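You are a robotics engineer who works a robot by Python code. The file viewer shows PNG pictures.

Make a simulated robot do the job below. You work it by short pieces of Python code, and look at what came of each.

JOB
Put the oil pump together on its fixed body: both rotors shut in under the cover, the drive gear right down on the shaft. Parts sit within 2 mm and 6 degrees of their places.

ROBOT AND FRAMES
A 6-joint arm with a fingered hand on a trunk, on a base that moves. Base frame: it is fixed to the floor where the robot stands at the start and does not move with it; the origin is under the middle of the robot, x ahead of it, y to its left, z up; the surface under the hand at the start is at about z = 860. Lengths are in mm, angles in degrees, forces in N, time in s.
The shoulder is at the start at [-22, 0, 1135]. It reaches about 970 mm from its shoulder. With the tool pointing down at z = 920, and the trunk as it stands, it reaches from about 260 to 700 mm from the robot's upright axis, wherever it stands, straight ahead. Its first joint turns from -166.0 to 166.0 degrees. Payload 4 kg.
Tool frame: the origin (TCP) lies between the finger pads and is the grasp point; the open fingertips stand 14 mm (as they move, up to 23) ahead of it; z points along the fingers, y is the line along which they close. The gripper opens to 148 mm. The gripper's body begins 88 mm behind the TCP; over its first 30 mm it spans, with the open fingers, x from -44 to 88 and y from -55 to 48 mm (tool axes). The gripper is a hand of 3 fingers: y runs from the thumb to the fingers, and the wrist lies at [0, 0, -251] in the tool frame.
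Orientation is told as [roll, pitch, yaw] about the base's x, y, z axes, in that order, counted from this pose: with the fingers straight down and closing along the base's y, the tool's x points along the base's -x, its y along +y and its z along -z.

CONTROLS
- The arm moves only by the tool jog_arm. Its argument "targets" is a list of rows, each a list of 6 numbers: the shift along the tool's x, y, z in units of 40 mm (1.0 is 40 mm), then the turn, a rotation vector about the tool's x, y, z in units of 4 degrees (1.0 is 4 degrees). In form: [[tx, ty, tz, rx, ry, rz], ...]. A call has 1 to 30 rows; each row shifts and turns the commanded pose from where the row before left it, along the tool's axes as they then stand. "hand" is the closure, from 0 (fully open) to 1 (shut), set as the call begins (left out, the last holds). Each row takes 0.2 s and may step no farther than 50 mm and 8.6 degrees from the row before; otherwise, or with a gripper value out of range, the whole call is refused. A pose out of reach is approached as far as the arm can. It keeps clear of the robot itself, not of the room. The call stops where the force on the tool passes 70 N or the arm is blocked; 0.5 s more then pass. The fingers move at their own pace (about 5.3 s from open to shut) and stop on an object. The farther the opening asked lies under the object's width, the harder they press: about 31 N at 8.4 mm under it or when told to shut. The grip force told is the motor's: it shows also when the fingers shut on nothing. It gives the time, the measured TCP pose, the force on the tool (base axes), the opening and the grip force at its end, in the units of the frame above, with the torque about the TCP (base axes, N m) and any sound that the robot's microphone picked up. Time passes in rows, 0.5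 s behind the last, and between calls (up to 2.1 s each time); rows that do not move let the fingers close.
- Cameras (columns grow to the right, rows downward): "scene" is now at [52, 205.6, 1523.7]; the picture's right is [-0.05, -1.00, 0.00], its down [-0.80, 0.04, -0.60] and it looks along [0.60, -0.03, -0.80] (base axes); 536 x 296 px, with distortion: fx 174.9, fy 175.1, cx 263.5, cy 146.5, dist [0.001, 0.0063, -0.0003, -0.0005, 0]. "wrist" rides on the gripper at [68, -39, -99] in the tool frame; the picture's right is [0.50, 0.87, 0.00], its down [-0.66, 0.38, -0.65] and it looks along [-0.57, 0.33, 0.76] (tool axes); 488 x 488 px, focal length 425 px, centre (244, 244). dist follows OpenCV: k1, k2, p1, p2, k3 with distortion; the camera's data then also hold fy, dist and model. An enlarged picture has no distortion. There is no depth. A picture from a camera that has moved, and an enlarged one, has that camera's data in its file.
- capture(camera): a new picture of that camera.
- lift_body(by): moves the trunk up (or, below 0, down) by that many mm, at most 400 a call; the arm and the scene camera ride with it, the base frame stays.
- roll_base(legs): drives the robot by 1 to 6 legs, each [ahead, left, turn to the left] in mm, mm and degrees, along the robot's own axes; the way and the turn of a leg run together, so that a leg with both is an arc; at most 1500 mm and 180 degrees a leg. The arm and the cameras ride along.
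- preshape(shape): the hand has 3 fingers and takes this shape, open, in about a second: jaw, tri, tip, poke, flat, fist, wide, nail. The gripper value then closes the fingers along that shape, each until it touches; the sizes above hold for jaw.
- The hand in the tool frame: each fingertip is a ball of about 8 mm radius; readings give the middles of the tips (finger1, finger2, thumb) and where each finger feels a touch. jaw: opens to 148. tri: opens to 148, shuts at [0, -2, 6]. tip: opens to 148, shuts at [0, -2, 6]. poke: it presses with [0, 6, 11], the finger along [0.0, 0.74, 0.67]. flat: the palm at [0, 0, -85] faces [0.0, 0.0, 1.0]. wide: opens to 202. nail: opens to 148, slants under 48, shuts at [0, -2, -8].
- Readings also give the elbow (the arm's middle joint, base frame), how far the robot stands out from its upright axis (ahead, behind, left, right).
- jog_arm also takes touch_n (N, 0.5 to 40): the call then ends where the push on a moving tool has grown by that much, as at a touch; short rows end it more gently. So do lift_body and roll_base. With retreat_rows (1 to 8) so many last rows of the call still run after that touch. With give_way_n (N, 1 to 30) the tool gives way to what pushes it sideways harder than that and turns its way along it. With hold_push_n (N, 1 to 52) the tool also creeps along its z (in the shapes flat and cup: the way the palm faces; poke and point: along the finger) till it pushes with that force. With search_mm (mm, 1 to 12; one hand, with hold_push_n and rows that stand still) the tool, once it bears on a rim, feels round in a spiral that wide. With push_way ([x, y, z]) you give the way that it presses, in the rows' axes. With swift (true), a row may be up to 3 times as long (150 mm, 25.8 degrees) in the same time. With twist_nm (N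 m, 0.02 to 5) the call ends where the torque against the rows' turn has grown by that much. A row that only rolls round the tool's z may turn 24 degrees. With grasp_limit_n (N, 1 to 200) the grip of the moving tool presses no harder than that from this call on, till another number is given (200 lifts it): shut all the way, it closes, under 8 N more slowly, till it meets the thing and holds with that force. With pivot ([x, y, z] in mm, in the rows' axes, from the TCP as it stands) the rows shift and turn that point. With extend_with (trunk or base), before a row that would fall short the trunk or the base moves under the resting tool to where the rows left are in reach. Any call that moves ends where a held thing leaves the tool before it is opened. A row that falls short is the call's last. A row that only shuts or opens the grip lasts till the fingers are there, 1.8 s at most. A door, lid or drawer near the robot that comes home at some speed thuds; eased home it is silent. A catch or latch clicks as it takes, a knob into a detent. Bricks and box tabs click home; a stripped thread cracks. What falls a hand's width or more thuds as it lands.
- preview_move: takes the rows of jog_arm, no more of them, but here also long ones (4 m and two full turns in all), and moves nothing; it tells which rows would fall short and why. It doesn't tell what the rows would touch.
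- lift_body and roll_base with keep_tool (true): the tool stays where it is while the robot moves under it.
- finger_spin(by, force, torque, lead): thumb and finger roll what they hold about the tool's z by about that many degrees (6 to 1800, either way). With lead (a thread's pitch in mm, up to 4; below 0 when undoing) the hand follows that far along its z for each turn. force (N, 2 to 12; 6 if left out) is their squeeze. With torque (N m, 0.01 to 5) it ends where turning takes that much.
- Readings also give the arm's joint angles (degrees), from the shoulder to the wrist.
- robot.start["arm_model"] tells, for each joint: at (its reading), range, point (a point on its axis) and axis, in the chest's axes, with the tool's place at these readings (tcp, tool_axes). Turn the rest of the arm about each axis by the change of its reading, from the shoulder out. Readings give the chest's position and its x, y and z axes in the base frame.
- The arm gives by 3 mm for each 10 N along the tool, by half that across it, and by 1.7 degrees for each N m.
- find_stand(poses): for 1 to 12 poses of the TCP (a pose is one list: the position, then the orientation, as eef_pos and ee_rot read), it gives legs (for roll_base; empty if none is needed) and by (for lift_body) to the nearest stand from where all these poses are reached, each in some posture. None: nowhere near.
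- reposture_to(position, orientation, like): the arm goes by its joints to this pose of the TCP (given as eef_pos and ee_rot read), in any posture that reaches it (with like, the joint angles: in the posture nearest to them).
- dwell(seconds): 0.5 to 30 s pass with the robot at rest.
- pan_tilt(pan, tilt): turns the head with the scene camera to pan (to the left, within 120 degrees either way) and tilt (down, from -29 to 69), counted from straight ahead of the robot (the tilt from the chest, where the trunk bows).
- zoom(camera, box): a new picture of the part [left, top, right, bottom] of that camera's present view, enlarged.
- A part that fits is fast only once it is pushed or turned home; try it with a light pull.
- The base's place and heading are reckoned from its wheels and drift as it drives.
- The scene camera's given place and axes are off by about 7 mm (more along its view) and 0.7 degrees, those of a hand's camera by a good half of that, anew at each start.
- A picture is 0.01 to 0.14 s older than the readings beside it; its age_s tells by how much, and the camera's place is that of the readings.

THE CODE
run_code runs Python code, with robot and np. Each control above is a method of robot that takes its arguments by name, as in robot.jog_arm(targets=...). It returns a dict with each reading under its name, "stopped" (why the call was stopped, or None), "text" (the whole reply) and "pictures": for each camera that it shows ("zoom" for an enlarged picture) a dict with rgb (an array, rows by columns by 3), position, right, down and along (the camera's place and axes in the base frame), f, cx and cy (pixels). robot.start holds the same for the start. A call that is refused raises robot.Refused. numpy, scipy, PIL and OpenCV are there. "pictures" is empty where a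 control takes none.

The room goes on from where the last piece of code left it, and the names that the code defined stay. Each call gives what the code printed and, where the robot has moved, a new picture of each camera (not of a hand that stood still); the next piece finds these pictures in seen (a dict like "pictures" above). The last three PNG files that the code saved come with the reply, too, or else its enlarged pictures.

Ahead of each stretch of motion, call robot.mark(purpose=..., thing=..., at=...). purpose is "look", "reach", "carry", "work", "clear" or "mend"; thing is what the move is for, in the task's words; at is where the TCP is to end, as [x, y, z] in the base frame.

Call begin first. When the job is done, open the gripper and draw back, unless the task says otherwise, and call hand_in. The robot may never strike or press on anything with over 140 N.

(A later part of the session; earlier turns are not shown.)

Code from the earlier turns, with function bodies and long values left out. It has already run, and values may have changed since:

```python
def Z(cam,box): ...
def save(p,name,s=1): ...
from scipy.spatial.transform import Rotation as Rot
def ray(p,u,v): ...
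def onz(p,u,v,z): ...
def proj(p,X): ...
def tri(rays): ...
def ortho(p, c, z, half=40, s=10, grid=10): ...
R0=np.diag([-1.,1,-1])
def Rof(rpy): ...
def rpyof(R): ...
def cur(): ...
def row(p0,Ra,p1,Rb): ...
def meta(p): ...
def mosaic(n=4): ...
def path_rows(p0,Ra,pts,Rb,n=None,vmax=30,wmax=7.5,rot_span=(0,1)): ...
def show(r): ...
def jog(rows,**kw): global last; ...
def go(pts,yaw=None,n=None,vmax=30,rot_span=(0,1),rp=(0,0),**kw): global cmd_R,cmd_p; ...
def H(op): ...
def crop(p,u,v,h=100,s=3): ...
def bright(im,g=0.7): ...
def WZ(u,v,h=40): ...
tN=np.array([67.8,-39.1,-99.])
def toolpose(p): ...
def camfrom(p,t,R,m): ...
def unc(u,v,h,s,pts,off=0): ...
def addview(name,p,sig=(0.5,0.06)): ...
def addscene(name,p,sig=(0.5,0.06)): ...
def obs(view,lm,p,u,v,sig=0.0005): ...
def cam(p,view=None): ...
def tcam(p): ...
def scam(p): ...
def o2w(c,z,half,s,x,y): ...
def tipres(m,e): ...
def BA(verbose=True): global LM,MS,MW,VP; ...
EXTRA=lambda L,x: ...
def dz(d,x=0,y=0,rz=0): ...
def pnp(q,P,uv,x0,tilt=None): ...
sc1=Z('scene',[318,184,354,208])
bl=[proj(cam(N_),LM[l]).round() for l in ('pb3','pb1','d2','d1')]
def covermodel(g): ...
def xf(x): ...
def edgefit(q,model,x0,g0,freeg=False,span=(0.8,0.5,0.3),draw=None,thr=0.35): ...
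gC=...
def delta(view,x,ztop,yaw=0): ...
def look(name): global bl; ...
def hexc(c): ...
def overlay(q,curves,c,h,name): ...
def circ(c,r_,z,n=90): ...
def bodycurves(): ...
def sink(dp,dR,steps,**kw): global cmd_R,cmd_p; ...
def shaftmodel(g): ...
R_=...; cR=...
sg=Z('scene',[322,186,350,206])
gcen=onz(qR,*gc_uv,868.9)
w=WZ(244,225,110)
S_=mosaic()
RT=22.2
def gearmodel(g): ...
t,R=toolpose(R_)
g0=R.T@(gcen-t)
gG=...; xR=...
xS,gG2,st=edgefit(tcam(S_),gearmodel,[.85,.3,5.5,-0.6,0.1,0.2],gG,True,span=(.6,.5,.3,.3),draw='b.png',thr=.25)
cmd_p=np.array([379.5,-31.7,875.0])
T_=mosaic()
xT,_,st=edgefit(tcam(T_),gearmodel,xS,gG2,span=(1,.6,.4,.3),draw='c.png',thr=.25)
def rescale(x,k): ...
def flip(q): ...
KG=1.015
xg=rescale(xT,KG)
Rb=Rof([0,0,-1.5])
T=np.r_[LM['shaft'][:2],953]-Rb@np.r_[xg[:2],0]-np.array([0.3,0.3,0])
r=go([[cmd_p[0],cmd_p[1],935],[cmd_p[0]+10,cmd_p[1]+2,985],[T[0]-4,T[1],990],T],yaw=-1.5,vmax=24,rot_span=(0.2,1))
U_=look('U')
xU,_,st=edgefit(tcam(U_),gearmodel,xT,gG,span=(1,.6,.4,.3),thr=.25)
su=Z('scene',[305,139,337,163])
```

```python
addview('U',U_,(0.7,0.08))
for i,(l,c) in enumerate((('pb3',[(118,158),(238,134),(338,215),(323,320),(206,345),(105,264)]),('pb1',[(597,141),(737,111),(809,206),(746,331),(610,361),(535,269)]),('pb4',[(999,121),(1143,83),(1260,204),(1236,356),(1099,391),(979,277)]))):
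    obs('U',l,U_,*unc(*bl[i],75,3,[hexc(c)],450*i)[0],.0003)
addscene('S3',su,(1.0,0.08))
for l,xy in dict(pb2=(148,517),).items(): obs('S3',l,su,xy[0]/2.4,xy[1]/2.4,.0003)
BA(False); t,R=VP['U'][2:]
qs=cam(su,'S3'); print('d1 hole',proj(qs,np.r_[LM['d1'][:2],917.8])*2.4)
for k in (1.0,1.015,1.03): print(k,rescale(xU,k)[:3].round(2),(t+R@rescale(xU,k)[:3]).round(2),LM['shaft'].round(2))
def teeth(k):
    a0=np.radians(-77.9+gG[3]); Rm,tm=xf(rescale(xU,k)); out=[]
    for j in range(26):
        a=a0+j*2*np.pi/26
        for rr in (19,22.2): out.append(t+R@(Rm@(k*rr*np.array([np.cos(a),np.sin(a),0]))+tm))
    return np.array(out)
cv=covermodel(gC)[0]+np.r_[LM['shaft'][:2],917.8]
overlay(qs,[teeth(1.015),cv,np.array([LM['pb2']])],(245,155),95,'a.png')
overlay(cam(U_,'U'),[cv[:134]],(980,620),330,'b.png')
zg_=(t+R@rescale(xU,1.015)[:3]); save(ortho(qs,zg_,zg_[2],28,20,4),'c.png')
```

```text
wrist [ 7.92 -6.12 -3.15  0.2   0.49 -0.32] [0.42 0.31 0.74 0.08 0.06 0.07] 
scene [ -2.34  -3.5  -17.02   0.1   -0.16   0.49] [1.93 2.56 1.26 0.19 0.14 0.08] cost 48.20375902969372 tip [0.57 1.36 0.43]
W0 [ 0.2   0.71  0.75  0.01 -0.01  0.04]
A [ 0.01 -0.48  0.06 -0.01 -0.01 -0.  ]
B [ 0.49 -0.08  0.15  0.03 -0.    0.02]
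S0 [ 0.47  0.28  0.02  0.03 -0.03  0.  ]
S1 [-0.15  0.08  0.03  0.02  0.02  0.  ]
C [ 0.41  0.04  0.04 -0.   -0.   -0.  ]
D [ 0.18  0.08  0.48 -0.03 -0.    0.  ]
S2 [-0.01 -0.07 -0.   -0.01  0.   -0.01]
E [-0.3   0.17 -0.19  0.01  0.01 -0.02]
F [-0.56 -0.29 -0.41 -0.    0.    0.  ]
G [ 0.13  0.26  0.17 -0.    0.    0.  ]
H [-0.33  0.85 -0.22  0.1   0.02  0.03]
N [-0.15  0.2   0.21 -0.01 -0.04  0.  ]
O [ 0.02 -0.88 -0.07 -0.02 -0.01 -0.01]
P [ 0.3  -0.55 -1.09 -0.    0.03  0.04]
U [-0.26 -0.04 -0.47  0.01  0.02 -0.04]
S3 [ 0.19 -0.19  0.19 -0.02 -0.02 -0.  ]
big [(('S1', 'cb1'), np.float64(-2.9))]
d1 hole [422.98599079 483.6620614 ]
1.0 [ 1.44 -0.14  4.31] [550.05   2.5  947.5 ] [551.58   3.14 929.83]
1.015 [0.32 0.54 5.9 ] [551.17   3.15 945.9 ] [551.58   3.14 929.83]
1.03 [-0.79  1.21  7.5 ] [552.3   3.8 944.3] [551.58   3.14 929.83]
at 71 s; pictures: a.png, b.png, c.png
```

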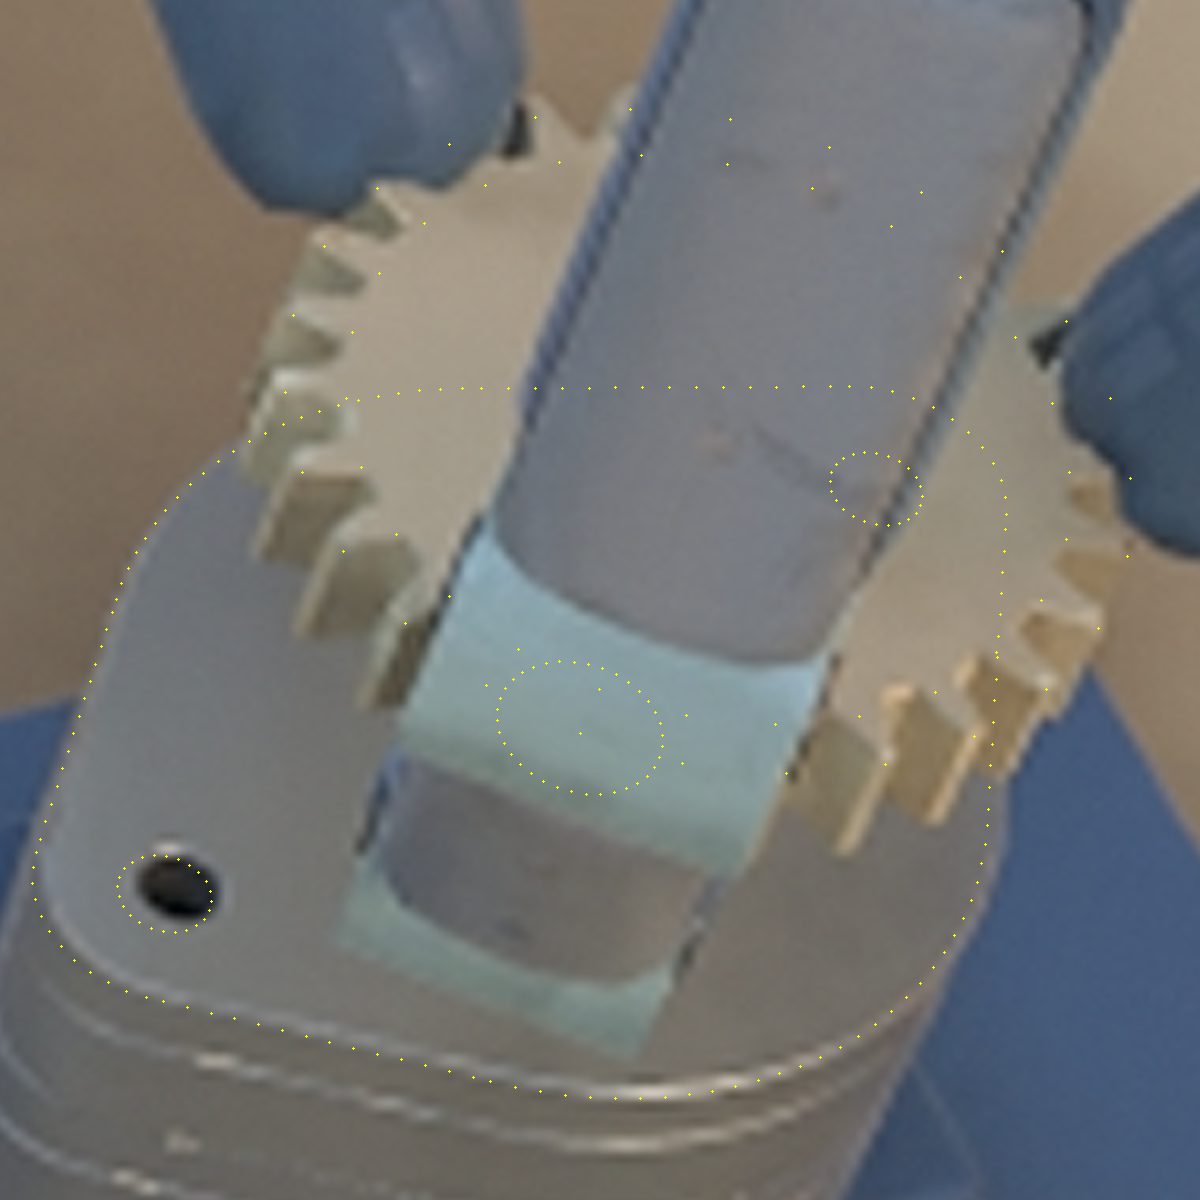

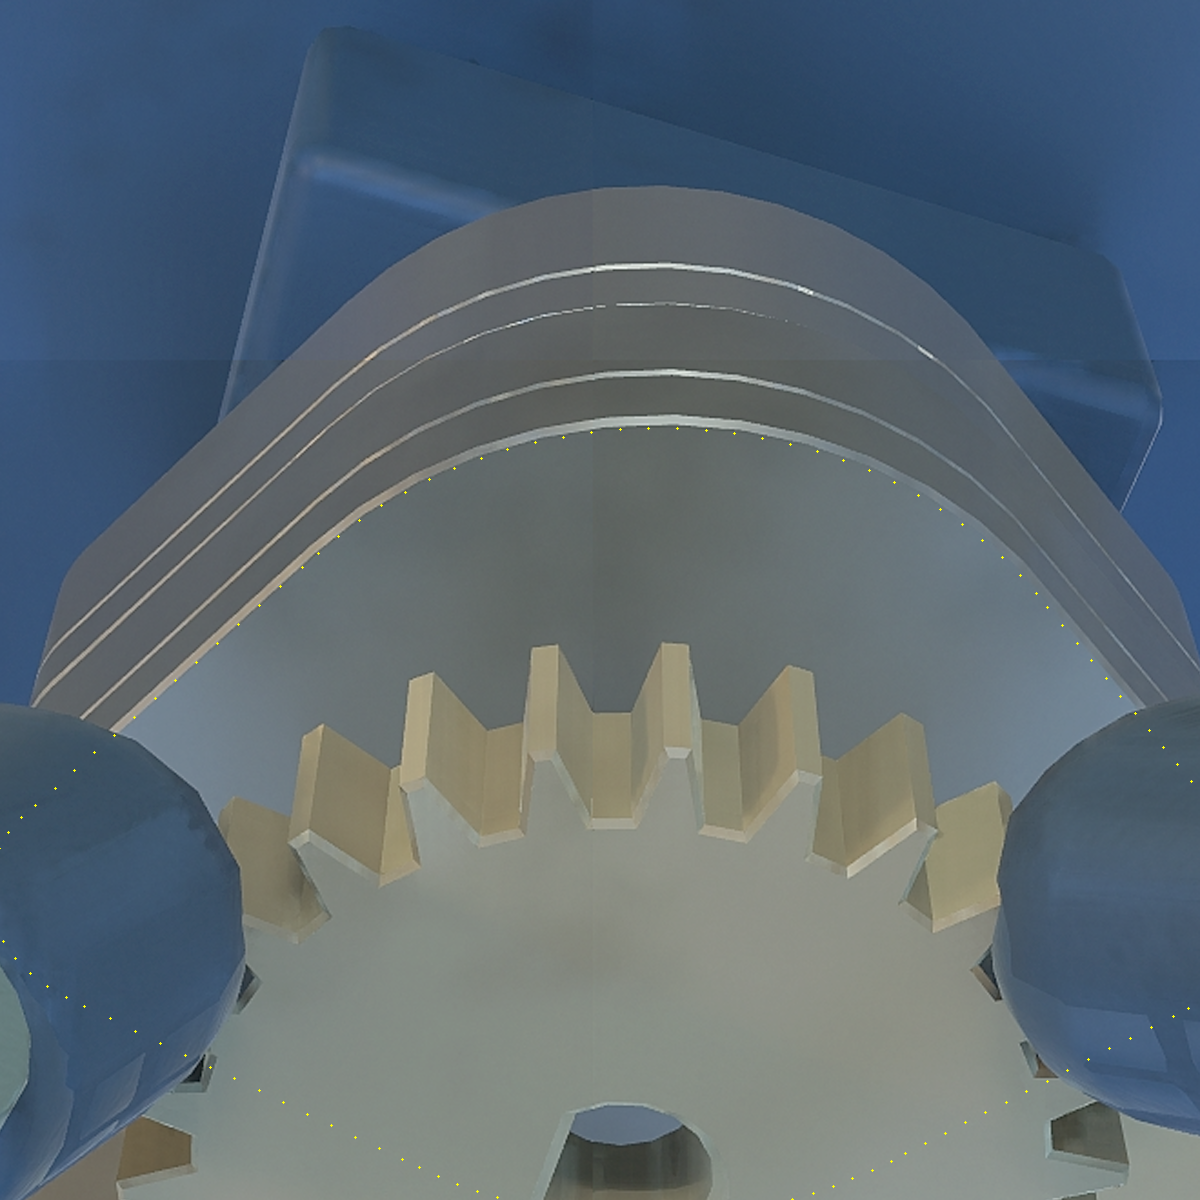

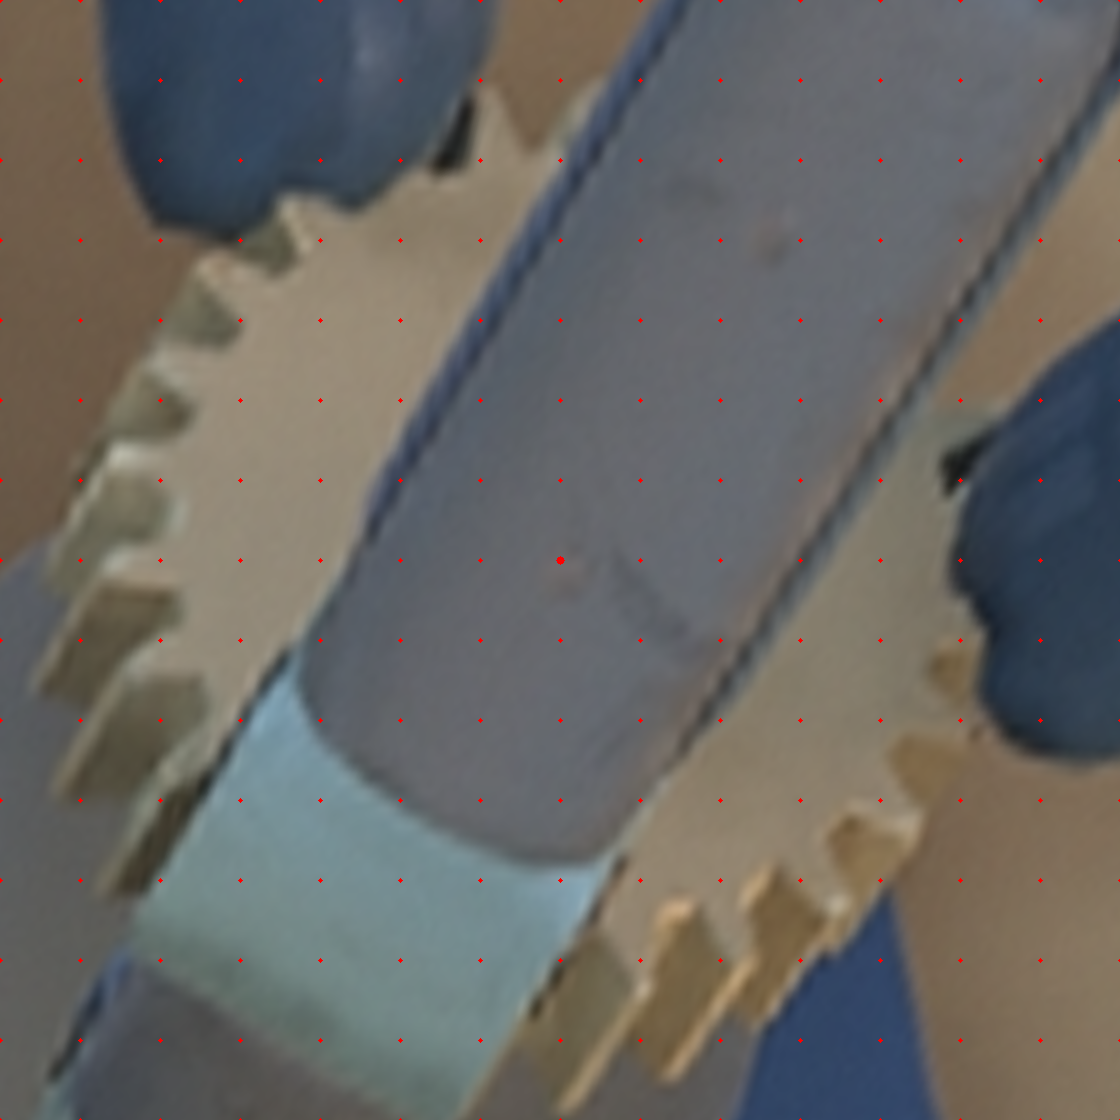

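```python
KG=1.021; xg=rescale(xU,KG); xg[4:6]=0
dp,dR=delta('U',xg,940); print(dp,Rot.from_matrix(dR).as_rotvec(degrees=True))
r=sink(dp,np.eye(3),[2.5,2.5,1.2,1.2,1.2,1.2,1.5,2,2,1.5,1.2,1,1,1,1],touch_n=5)
V_=look('V'); xV,_,st=edgefit(tcam(V_),gearmodel,xU,gG,span=(1,.6,.4,.3),thr=.25); print(rescale(xV,KG).round(2),st)
save(crop(V_,970,830,400,1.5),'a.png')
sv=Z('scene',[304,144,334,166]); save(sv,'c.png',2)
```

```text
[-0.05895262 -0.27566223 -5.25720822] [ 0.08395273 -0.10695556  0.10607175]
time: 74.8
eef_pos: [551.2, 2.6, 933.6]
ee_rot: [-0.1, 0.0, -1.2]
contact_force: [-0.6, 0.5, 1.8]
torque: [-0.05, -0.02, -0.01]
grip_width: 41.6
finger_force: 9.8
shape: jaw
fingertips: [[25.2, 14.5, 5.4], [-23.5, 14.5, 4.5], [0.0, -26.7, 5.9]]
touch: [[20.2, 12.6, 5.0], [-19.4, 11.0, 4.7], [-0.5, -21.3, 6.0]]
joint angles: [6.3, 26.9, 0.0, 106.3, 1.0, 39.9, -95.8]
elbow: [303.8, 33.2, 1422.1]
joints allow a turn about the tool's z of: [260.0, -70.0]
trunk travel left (down, up): [-284.0, 33.0]
robot x, y, heading: [84.5, 52.3, 0.2]
stands out: [530.0, 271.0, 338.0, 260.0]
chest position: [33.5, 56.5, 1139.1]
chest axes: [[0.9925, 0.0005, -0.1222], [-0.0005, 1.0, 0.0], [0.1222, 0.0001, 0.9925]]
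head pan, tilt: [-3.1, 52.8]
stopped in row 15: the force on the tool changed by as much as was asked; the commanded pose now lies on the row's line, as far along as the tool got
cmd [551.82857654   2.08429548 931.        ]
[551.34947052   1.76651526 933.3030437 ]
[-0.04  0.83  6.31 -1.13 -0.19  0.1 ] (180, 149, 0.022343476584225697)
at 75 s; pictures: scene, wrist, b.png, a.png, c.png
```

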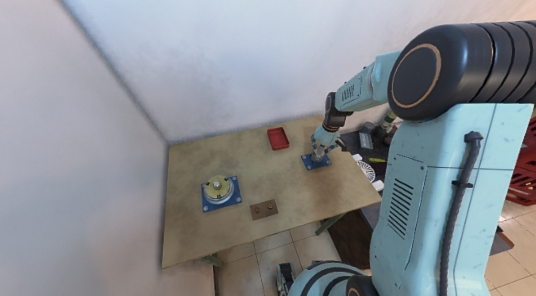

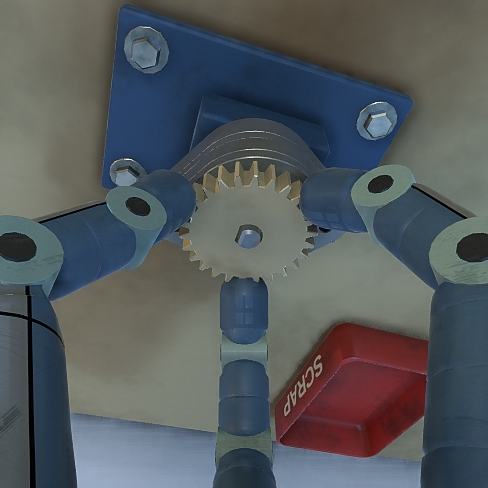

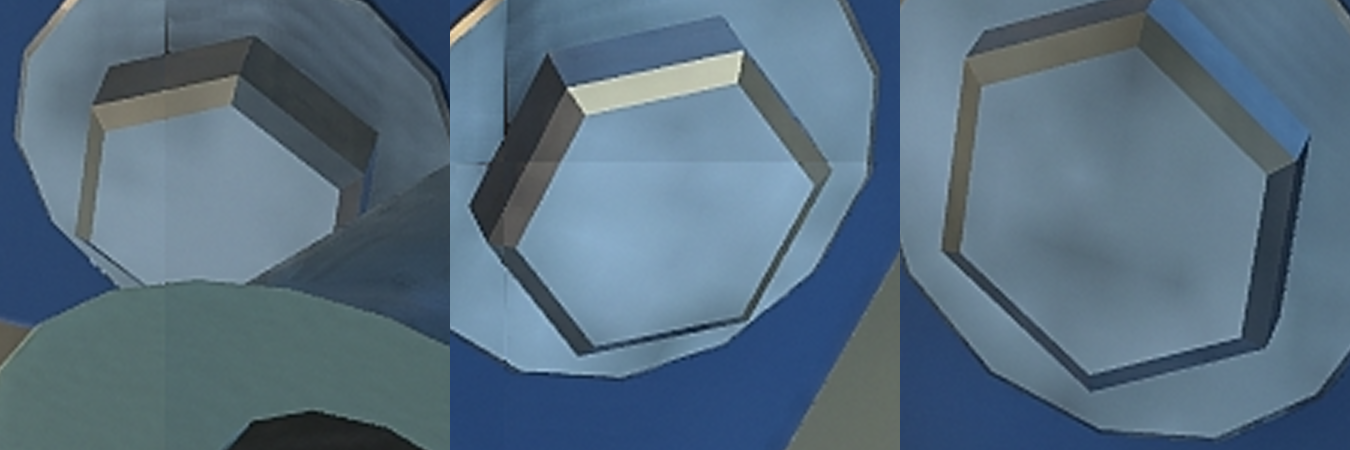

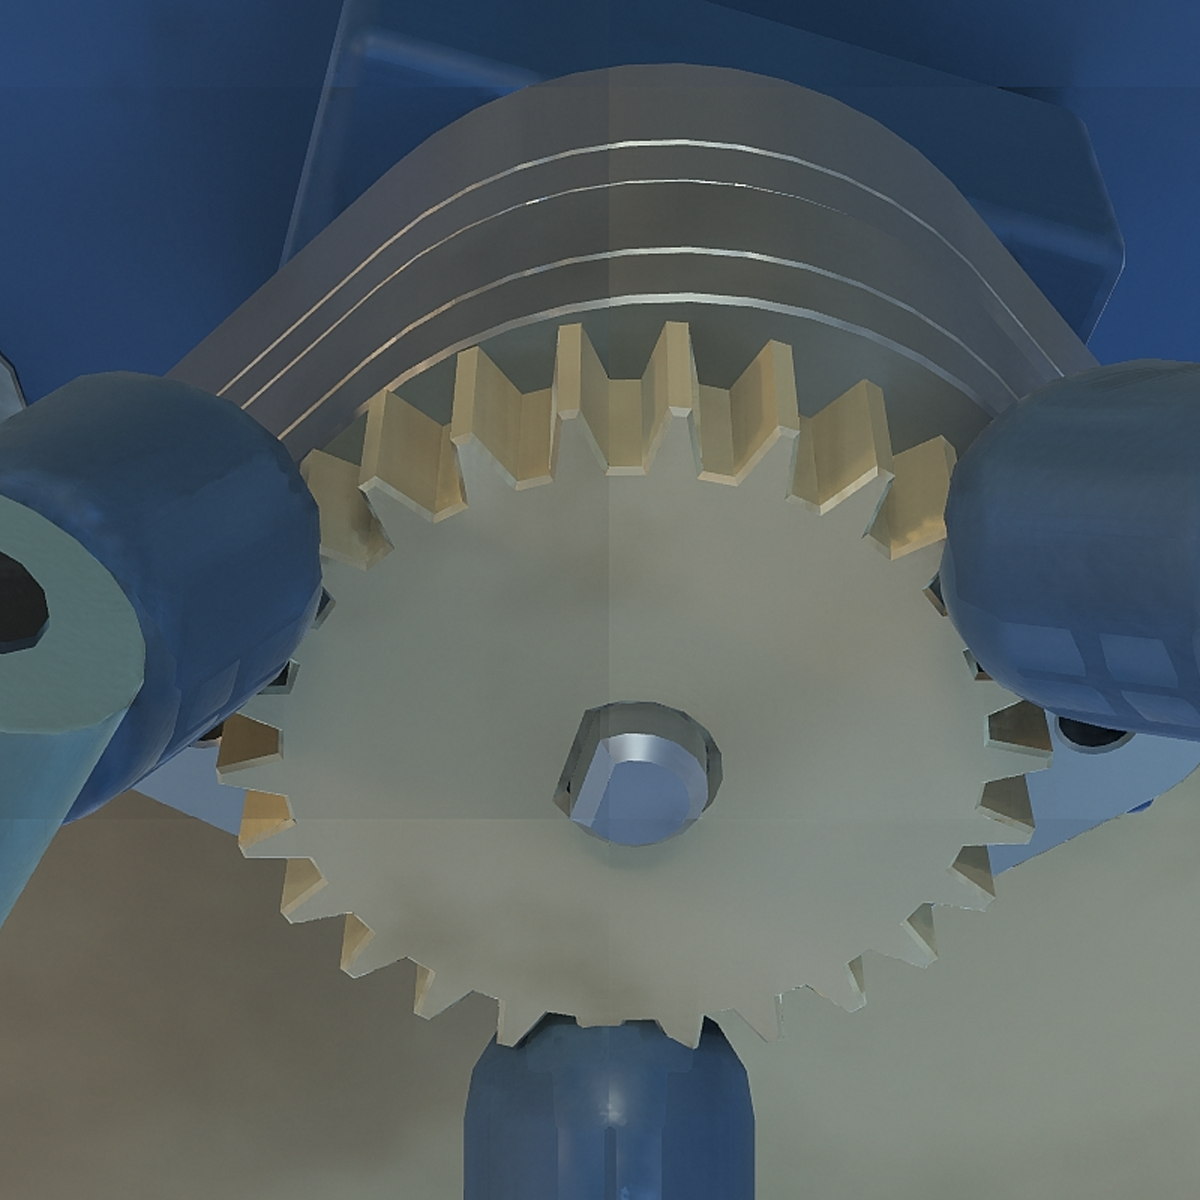

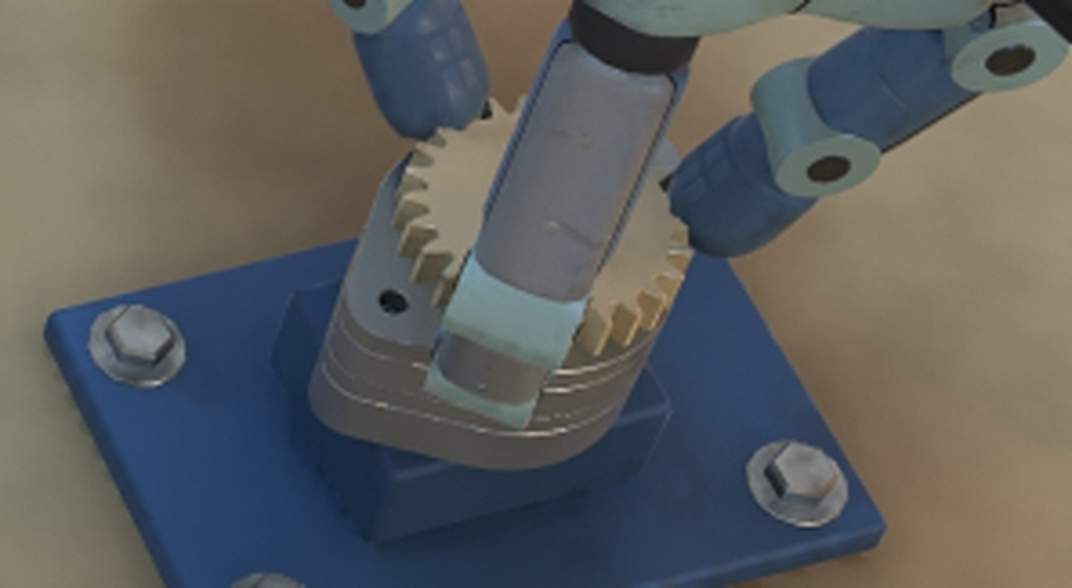

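```python
robot.mark(purpose='work',thing='drive gear',at=[551.5,2.3,932.8])
r=jog([dz(0)]*3,hold_push_n=8); show(r)
robot.mark(purpose='clear',thing='drive gear',at=[551.5,2.3,934])
r=jog([dz(-2.8),dz(0),dz(0)],hand=H(62)); show(r)
W_=look('W'); xW,_,st=edgefit(tcam(W_),gearmodel,xV,gG,span=(1.2,.8,.4,.3),thr=.25); print(rescale(xW,KG).round(2),st)
xc,_,st=edgefit(tcam(W_),covermodel,rescale(xW,KG)+[0,0,9,-.4,0,0],gC,span=(.8,.5,.3),draw='c.png'); print(xc.round(2),st)
save(crop(W_,970,830,400,1.5),'a.png')
```

```text
time: 75.6
eef_pos: [551.2, 2.6, 933.1]
ee_rot: [-0.1, 0.0, -1.2]
contact_force: [-0.2, 0.1, 7.8]
mean force: [-0.54, -0.21, 5.18]
torque: [0.0, 0.07, 0.0]
grip_width: 41.8
finger_force: 10.4
shape: jaw
fingertips: [[25.1, 15.0, 3.5], [-23.5, 14.5, 4.5], [0.2, -27.1, 5.5]]
touch: [[20.7, 13.1, 6.7], [-19.1, 10.2, 5.0], [-0.4, -20.8, 5.6]]
joint angles: [6.3, 27.0, 0.0, 106.2, 1.1, 39.9, -95.8]
elbow: [301.1, 33.3, 1422.4]
joints allow a turn about the tool's z of: [260.0, -70.0]
trunk travel left (down, up): [-284.0, 33.0]
robot x, y, heading: [84.5, 52.3, 0.2]
stands out: [530.0, 271.0, 339.0, 260.0]
chest position: [33.2, 56.6, 1139.2]
chest axes: [[0.9926, 0.0005, -0.1218], [-0.0005, 1.0, 0.0], [0.1218, 0.0001, 0.9926]]
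head pan, tilt: [-3.1, 52.8]
time: 76.7
eef_pos: [551.1, 2.6, 933.1]
ee_rot: [-0.1, 0.1, -1.2]
contact_force: [0.2, 0.6, -0.3]
mean force: [0.09, 0.19, 0.77]
torque: [-0.01, 0.0, -0.01]
grip_width: 62.2
finger_force: 0.1
shape: jaw
fingertips: [[32.9, 18.7, 4.9], [-34.5, 18.5, 6.3], [0.6, -38.4, 5.9]]
joint angles: [6.3, 26.9, 0.0, 106.2, 1.1, 39.9, -95.8]
elbow: [301.1, 33.3, 1422.4]
joints allow a turn about the tool's z of: [260.0, -70.0]
trunk travel left (down, up): [-284.0, 33.0]
robot x, y, heading: [84.5, 52.3, 0.2]
stands out: [536.0, 271.0, 338.0, 260.0]
chest position: [33.6, 56.5, 1139.1]
chest axes: [[0.9925, 0.0005, -0.1223], [-0.0005, 1.0, 0.0], [0.1223, 0.0001, 0.9925]]
head pan, tilt: [-3.1, 52.8]
[551.30879656   1.79044556 932.78395256]
[ 0.23  0.69  5.66 -1.12  0.07  0.01] (187, 149, 0.028330574804876267)
[-7.000e-02  9.400e-01  1.522e+01 -1.710e+00 -5.000e-02 -1.000e-02] (141, 117, 0.0181984284847737)
at 77 s; pictures: scene, wrist, b.png, c.png, a.png
```

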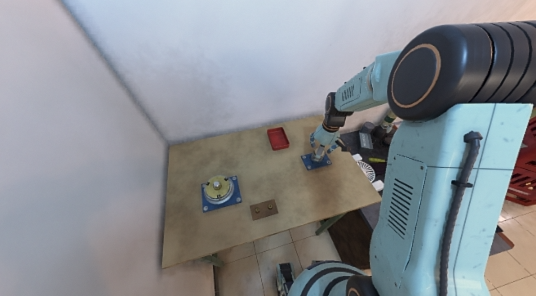

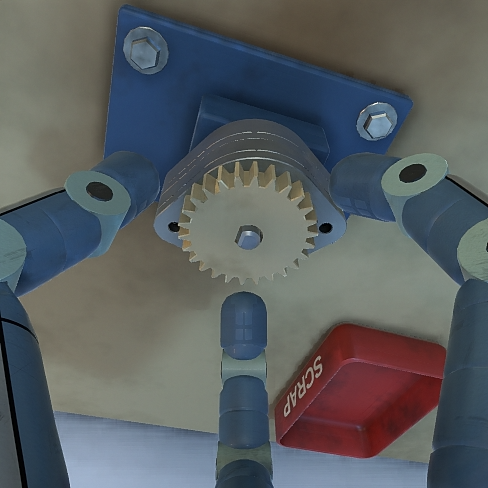

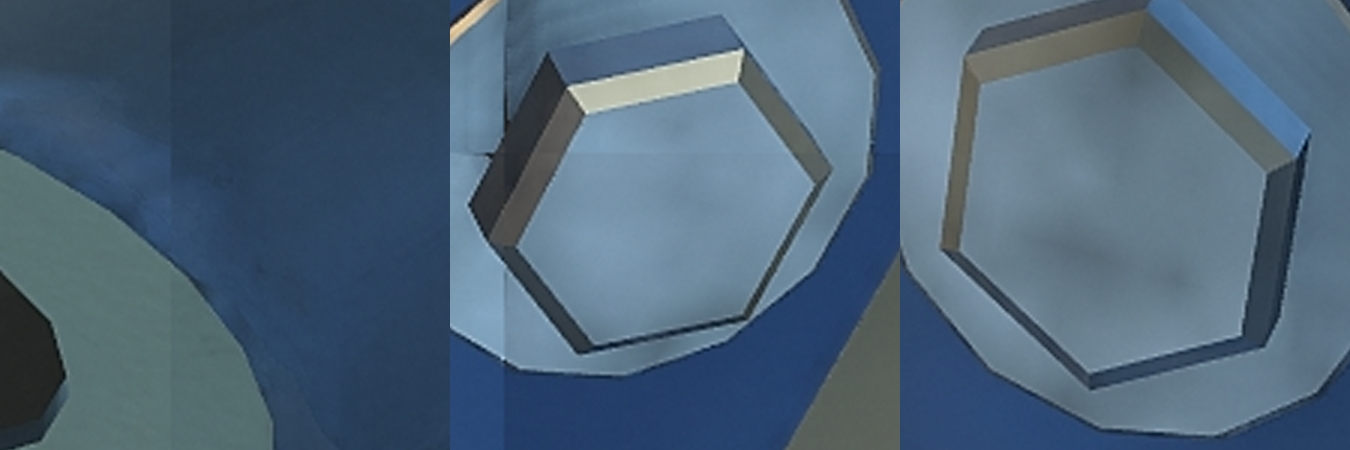

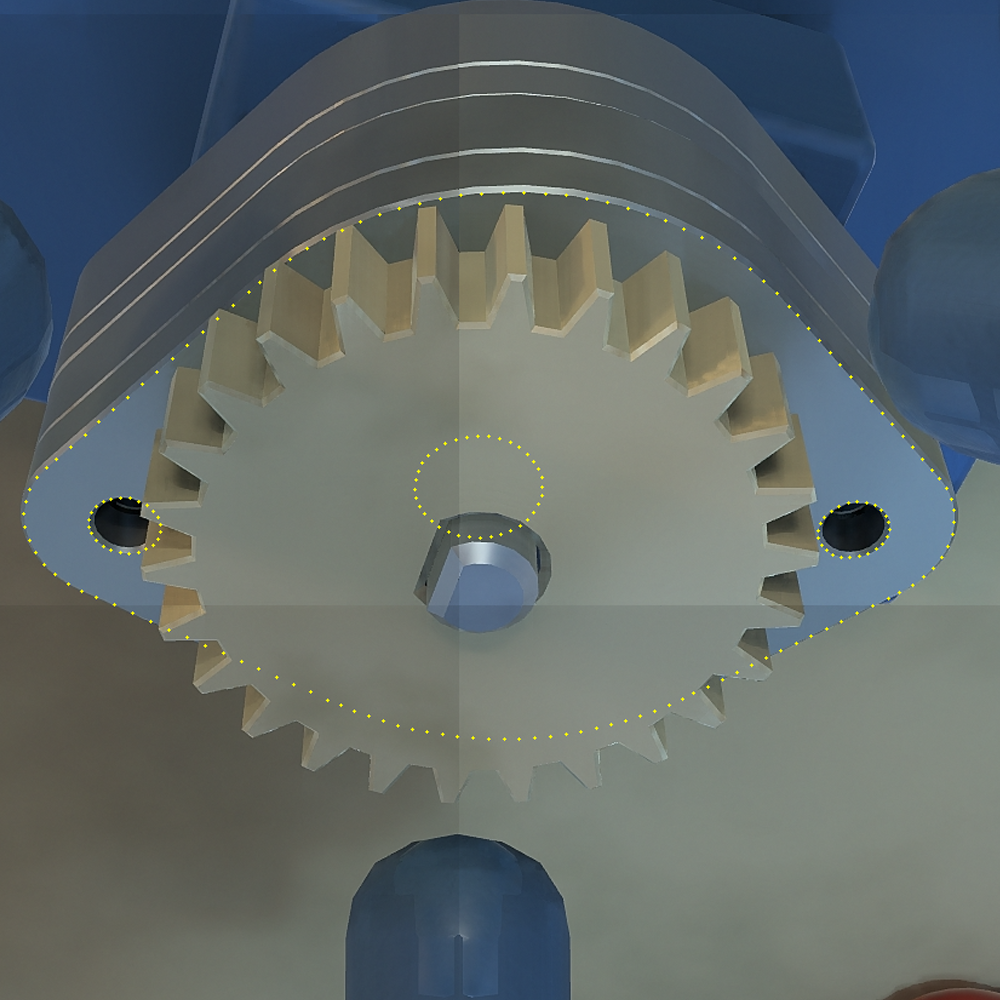

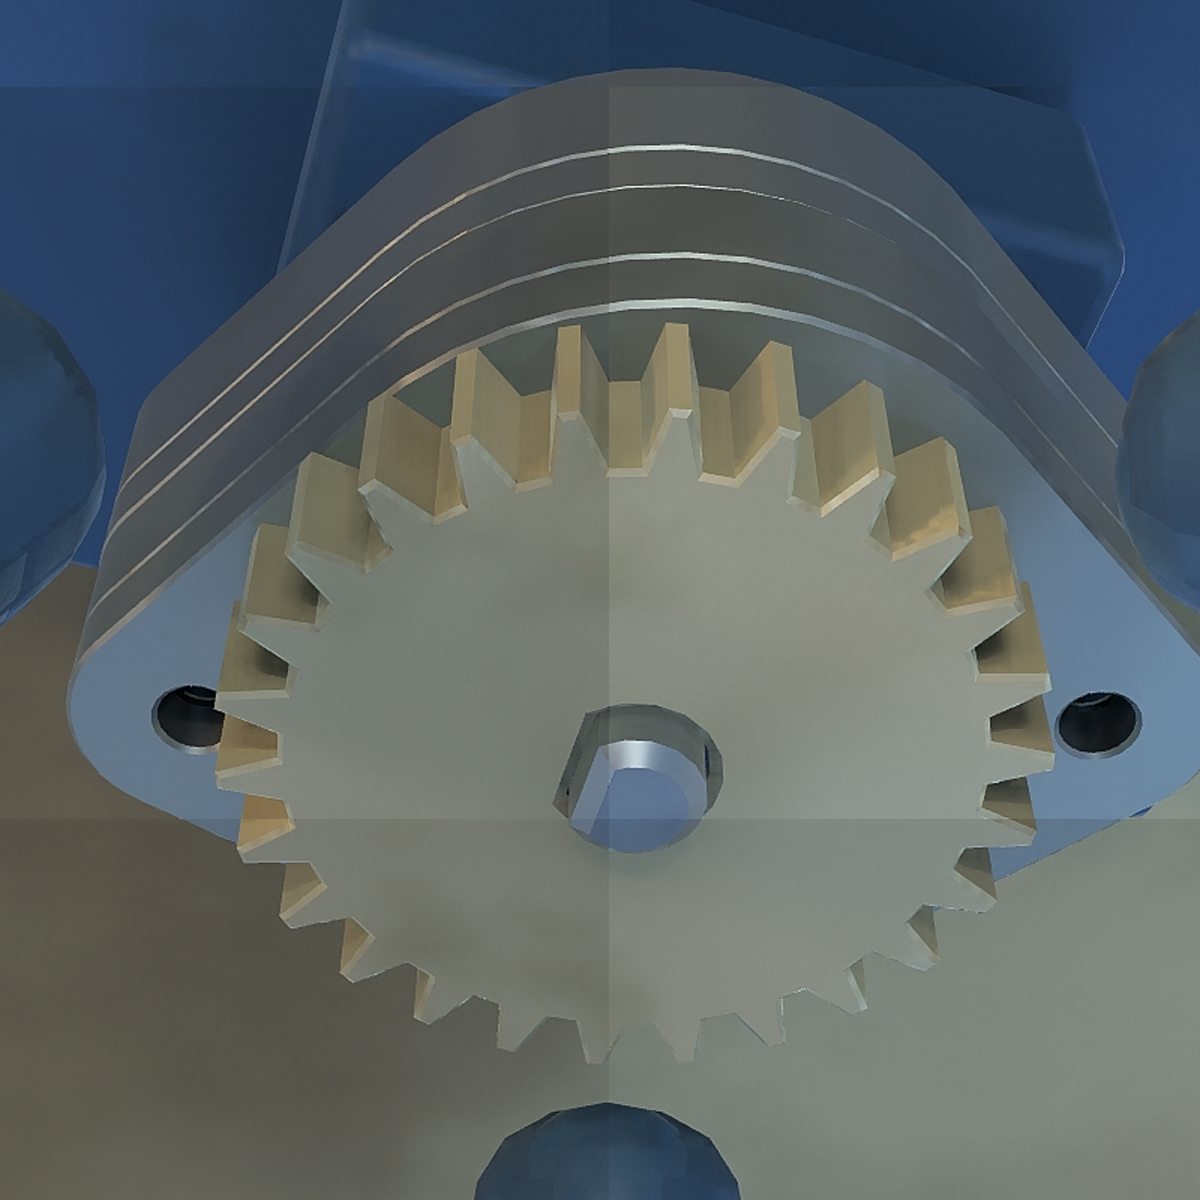

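```python
cmd_p=np.array([551.4,2.3,933.0])
robot.mark(purpose='clear',thing='drive gear',at=[520,-10,1090])
r=go([[551.4,2.3,1010],[520,-10,1090]],n=12,hand=0.0)
s=Z('scene',[304,146,332,166]); save(s,'a.png',2)
s=Z('scene',[155,110,395,270]); save(s,'b.png',2)
```

```text
time: 79.5
eef_pos: [520.2, -8.9, 1089.5]
ee_rot: [-0.1, 0.0, -1.2]
contact_force: [0.0, -0.7, 0.3]
torque: [-0.03, -0.02, -0.01]
grip_width: 146.0
finger_force: 0.1
shape: jaw
fingertips: [[70.9, 40.1, 5.8], [-70.5, 41.4, 6.0], [-0.5, -81.6, 5.1]]
joint angles: [8.6, 9.7, 0.0, 103.6, 1.1, 59.7, -97.9]
elbow: [207.7, 39.9, 1481.5]
joints allow a turn about the tool's z of: [270.0, -70.0]
trunk travel left (down, up): [-284.0, 33.0]
robot x, y, heading: [84.5, 52.3, 0.2]
stands out: [519.0, 271.0, 338.0, 260.0]
chest position: [33.6, 56.5, 1139.1]
chest axes: [[0.9925, 0.0005, -0.1223], [-0.0005, 1.0, 0.0], [0.1223, 0.0001, 0.9925]]
head pan, tilt: [-3.1, 52.8]
cmd [ 520.  -10. 1090.] [ 0.   0.  -1.5] rows 12
at 80 s; pictures: scene, wrist, a.png, b.png
```

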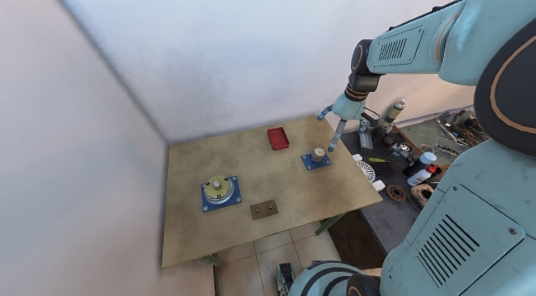

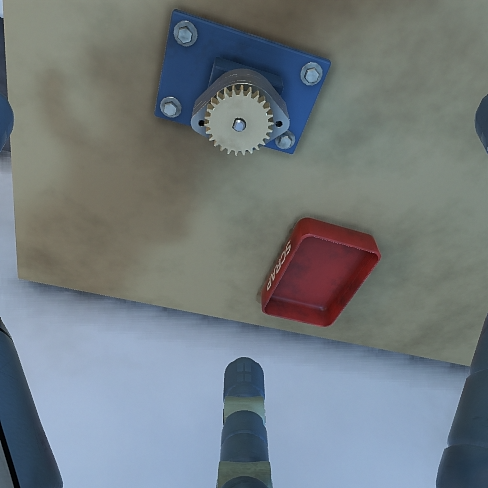

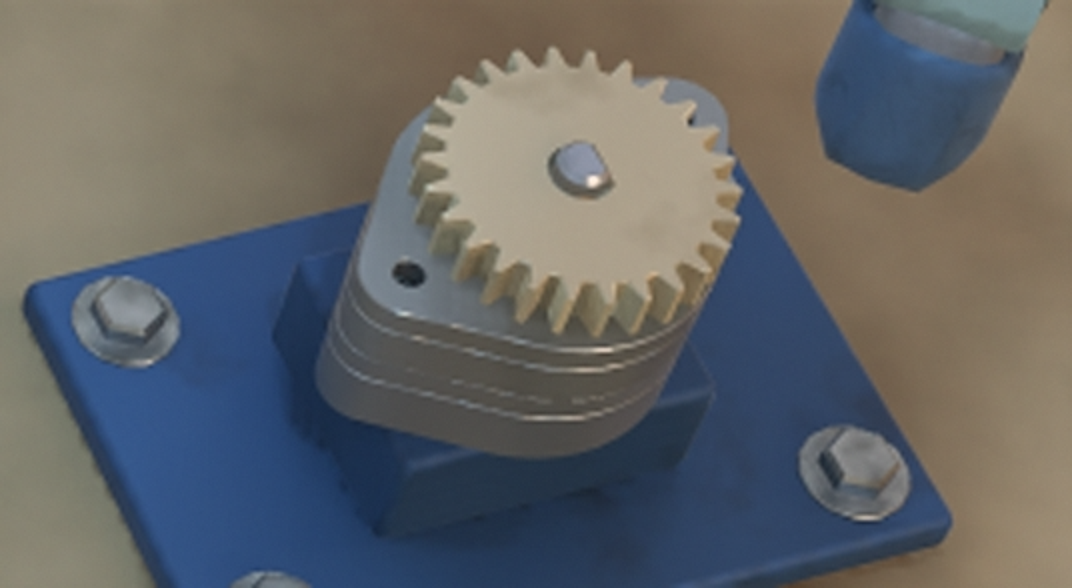

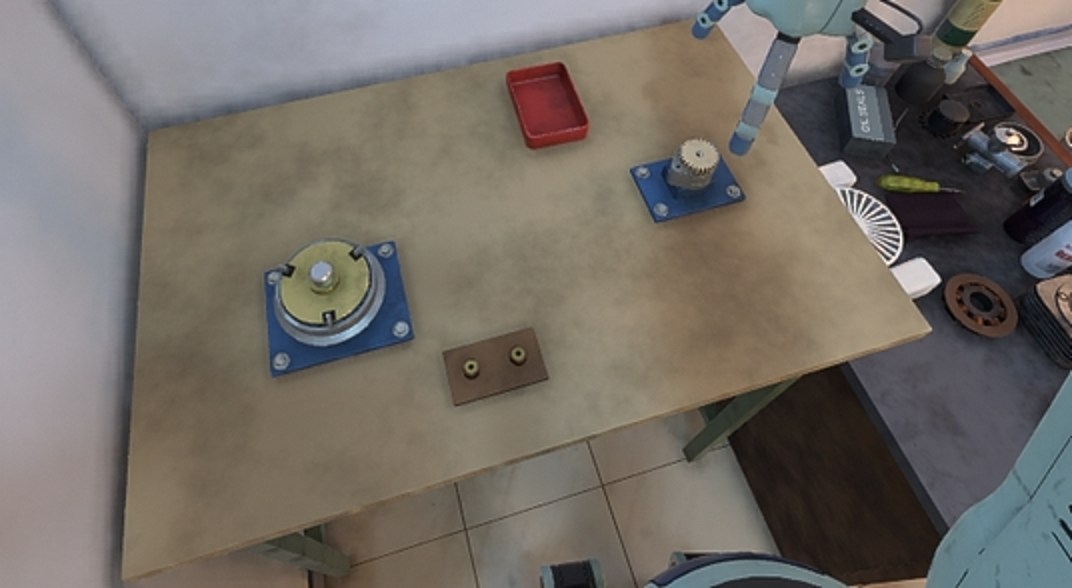

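Request:
hand_in()

```text
Handed in.
```

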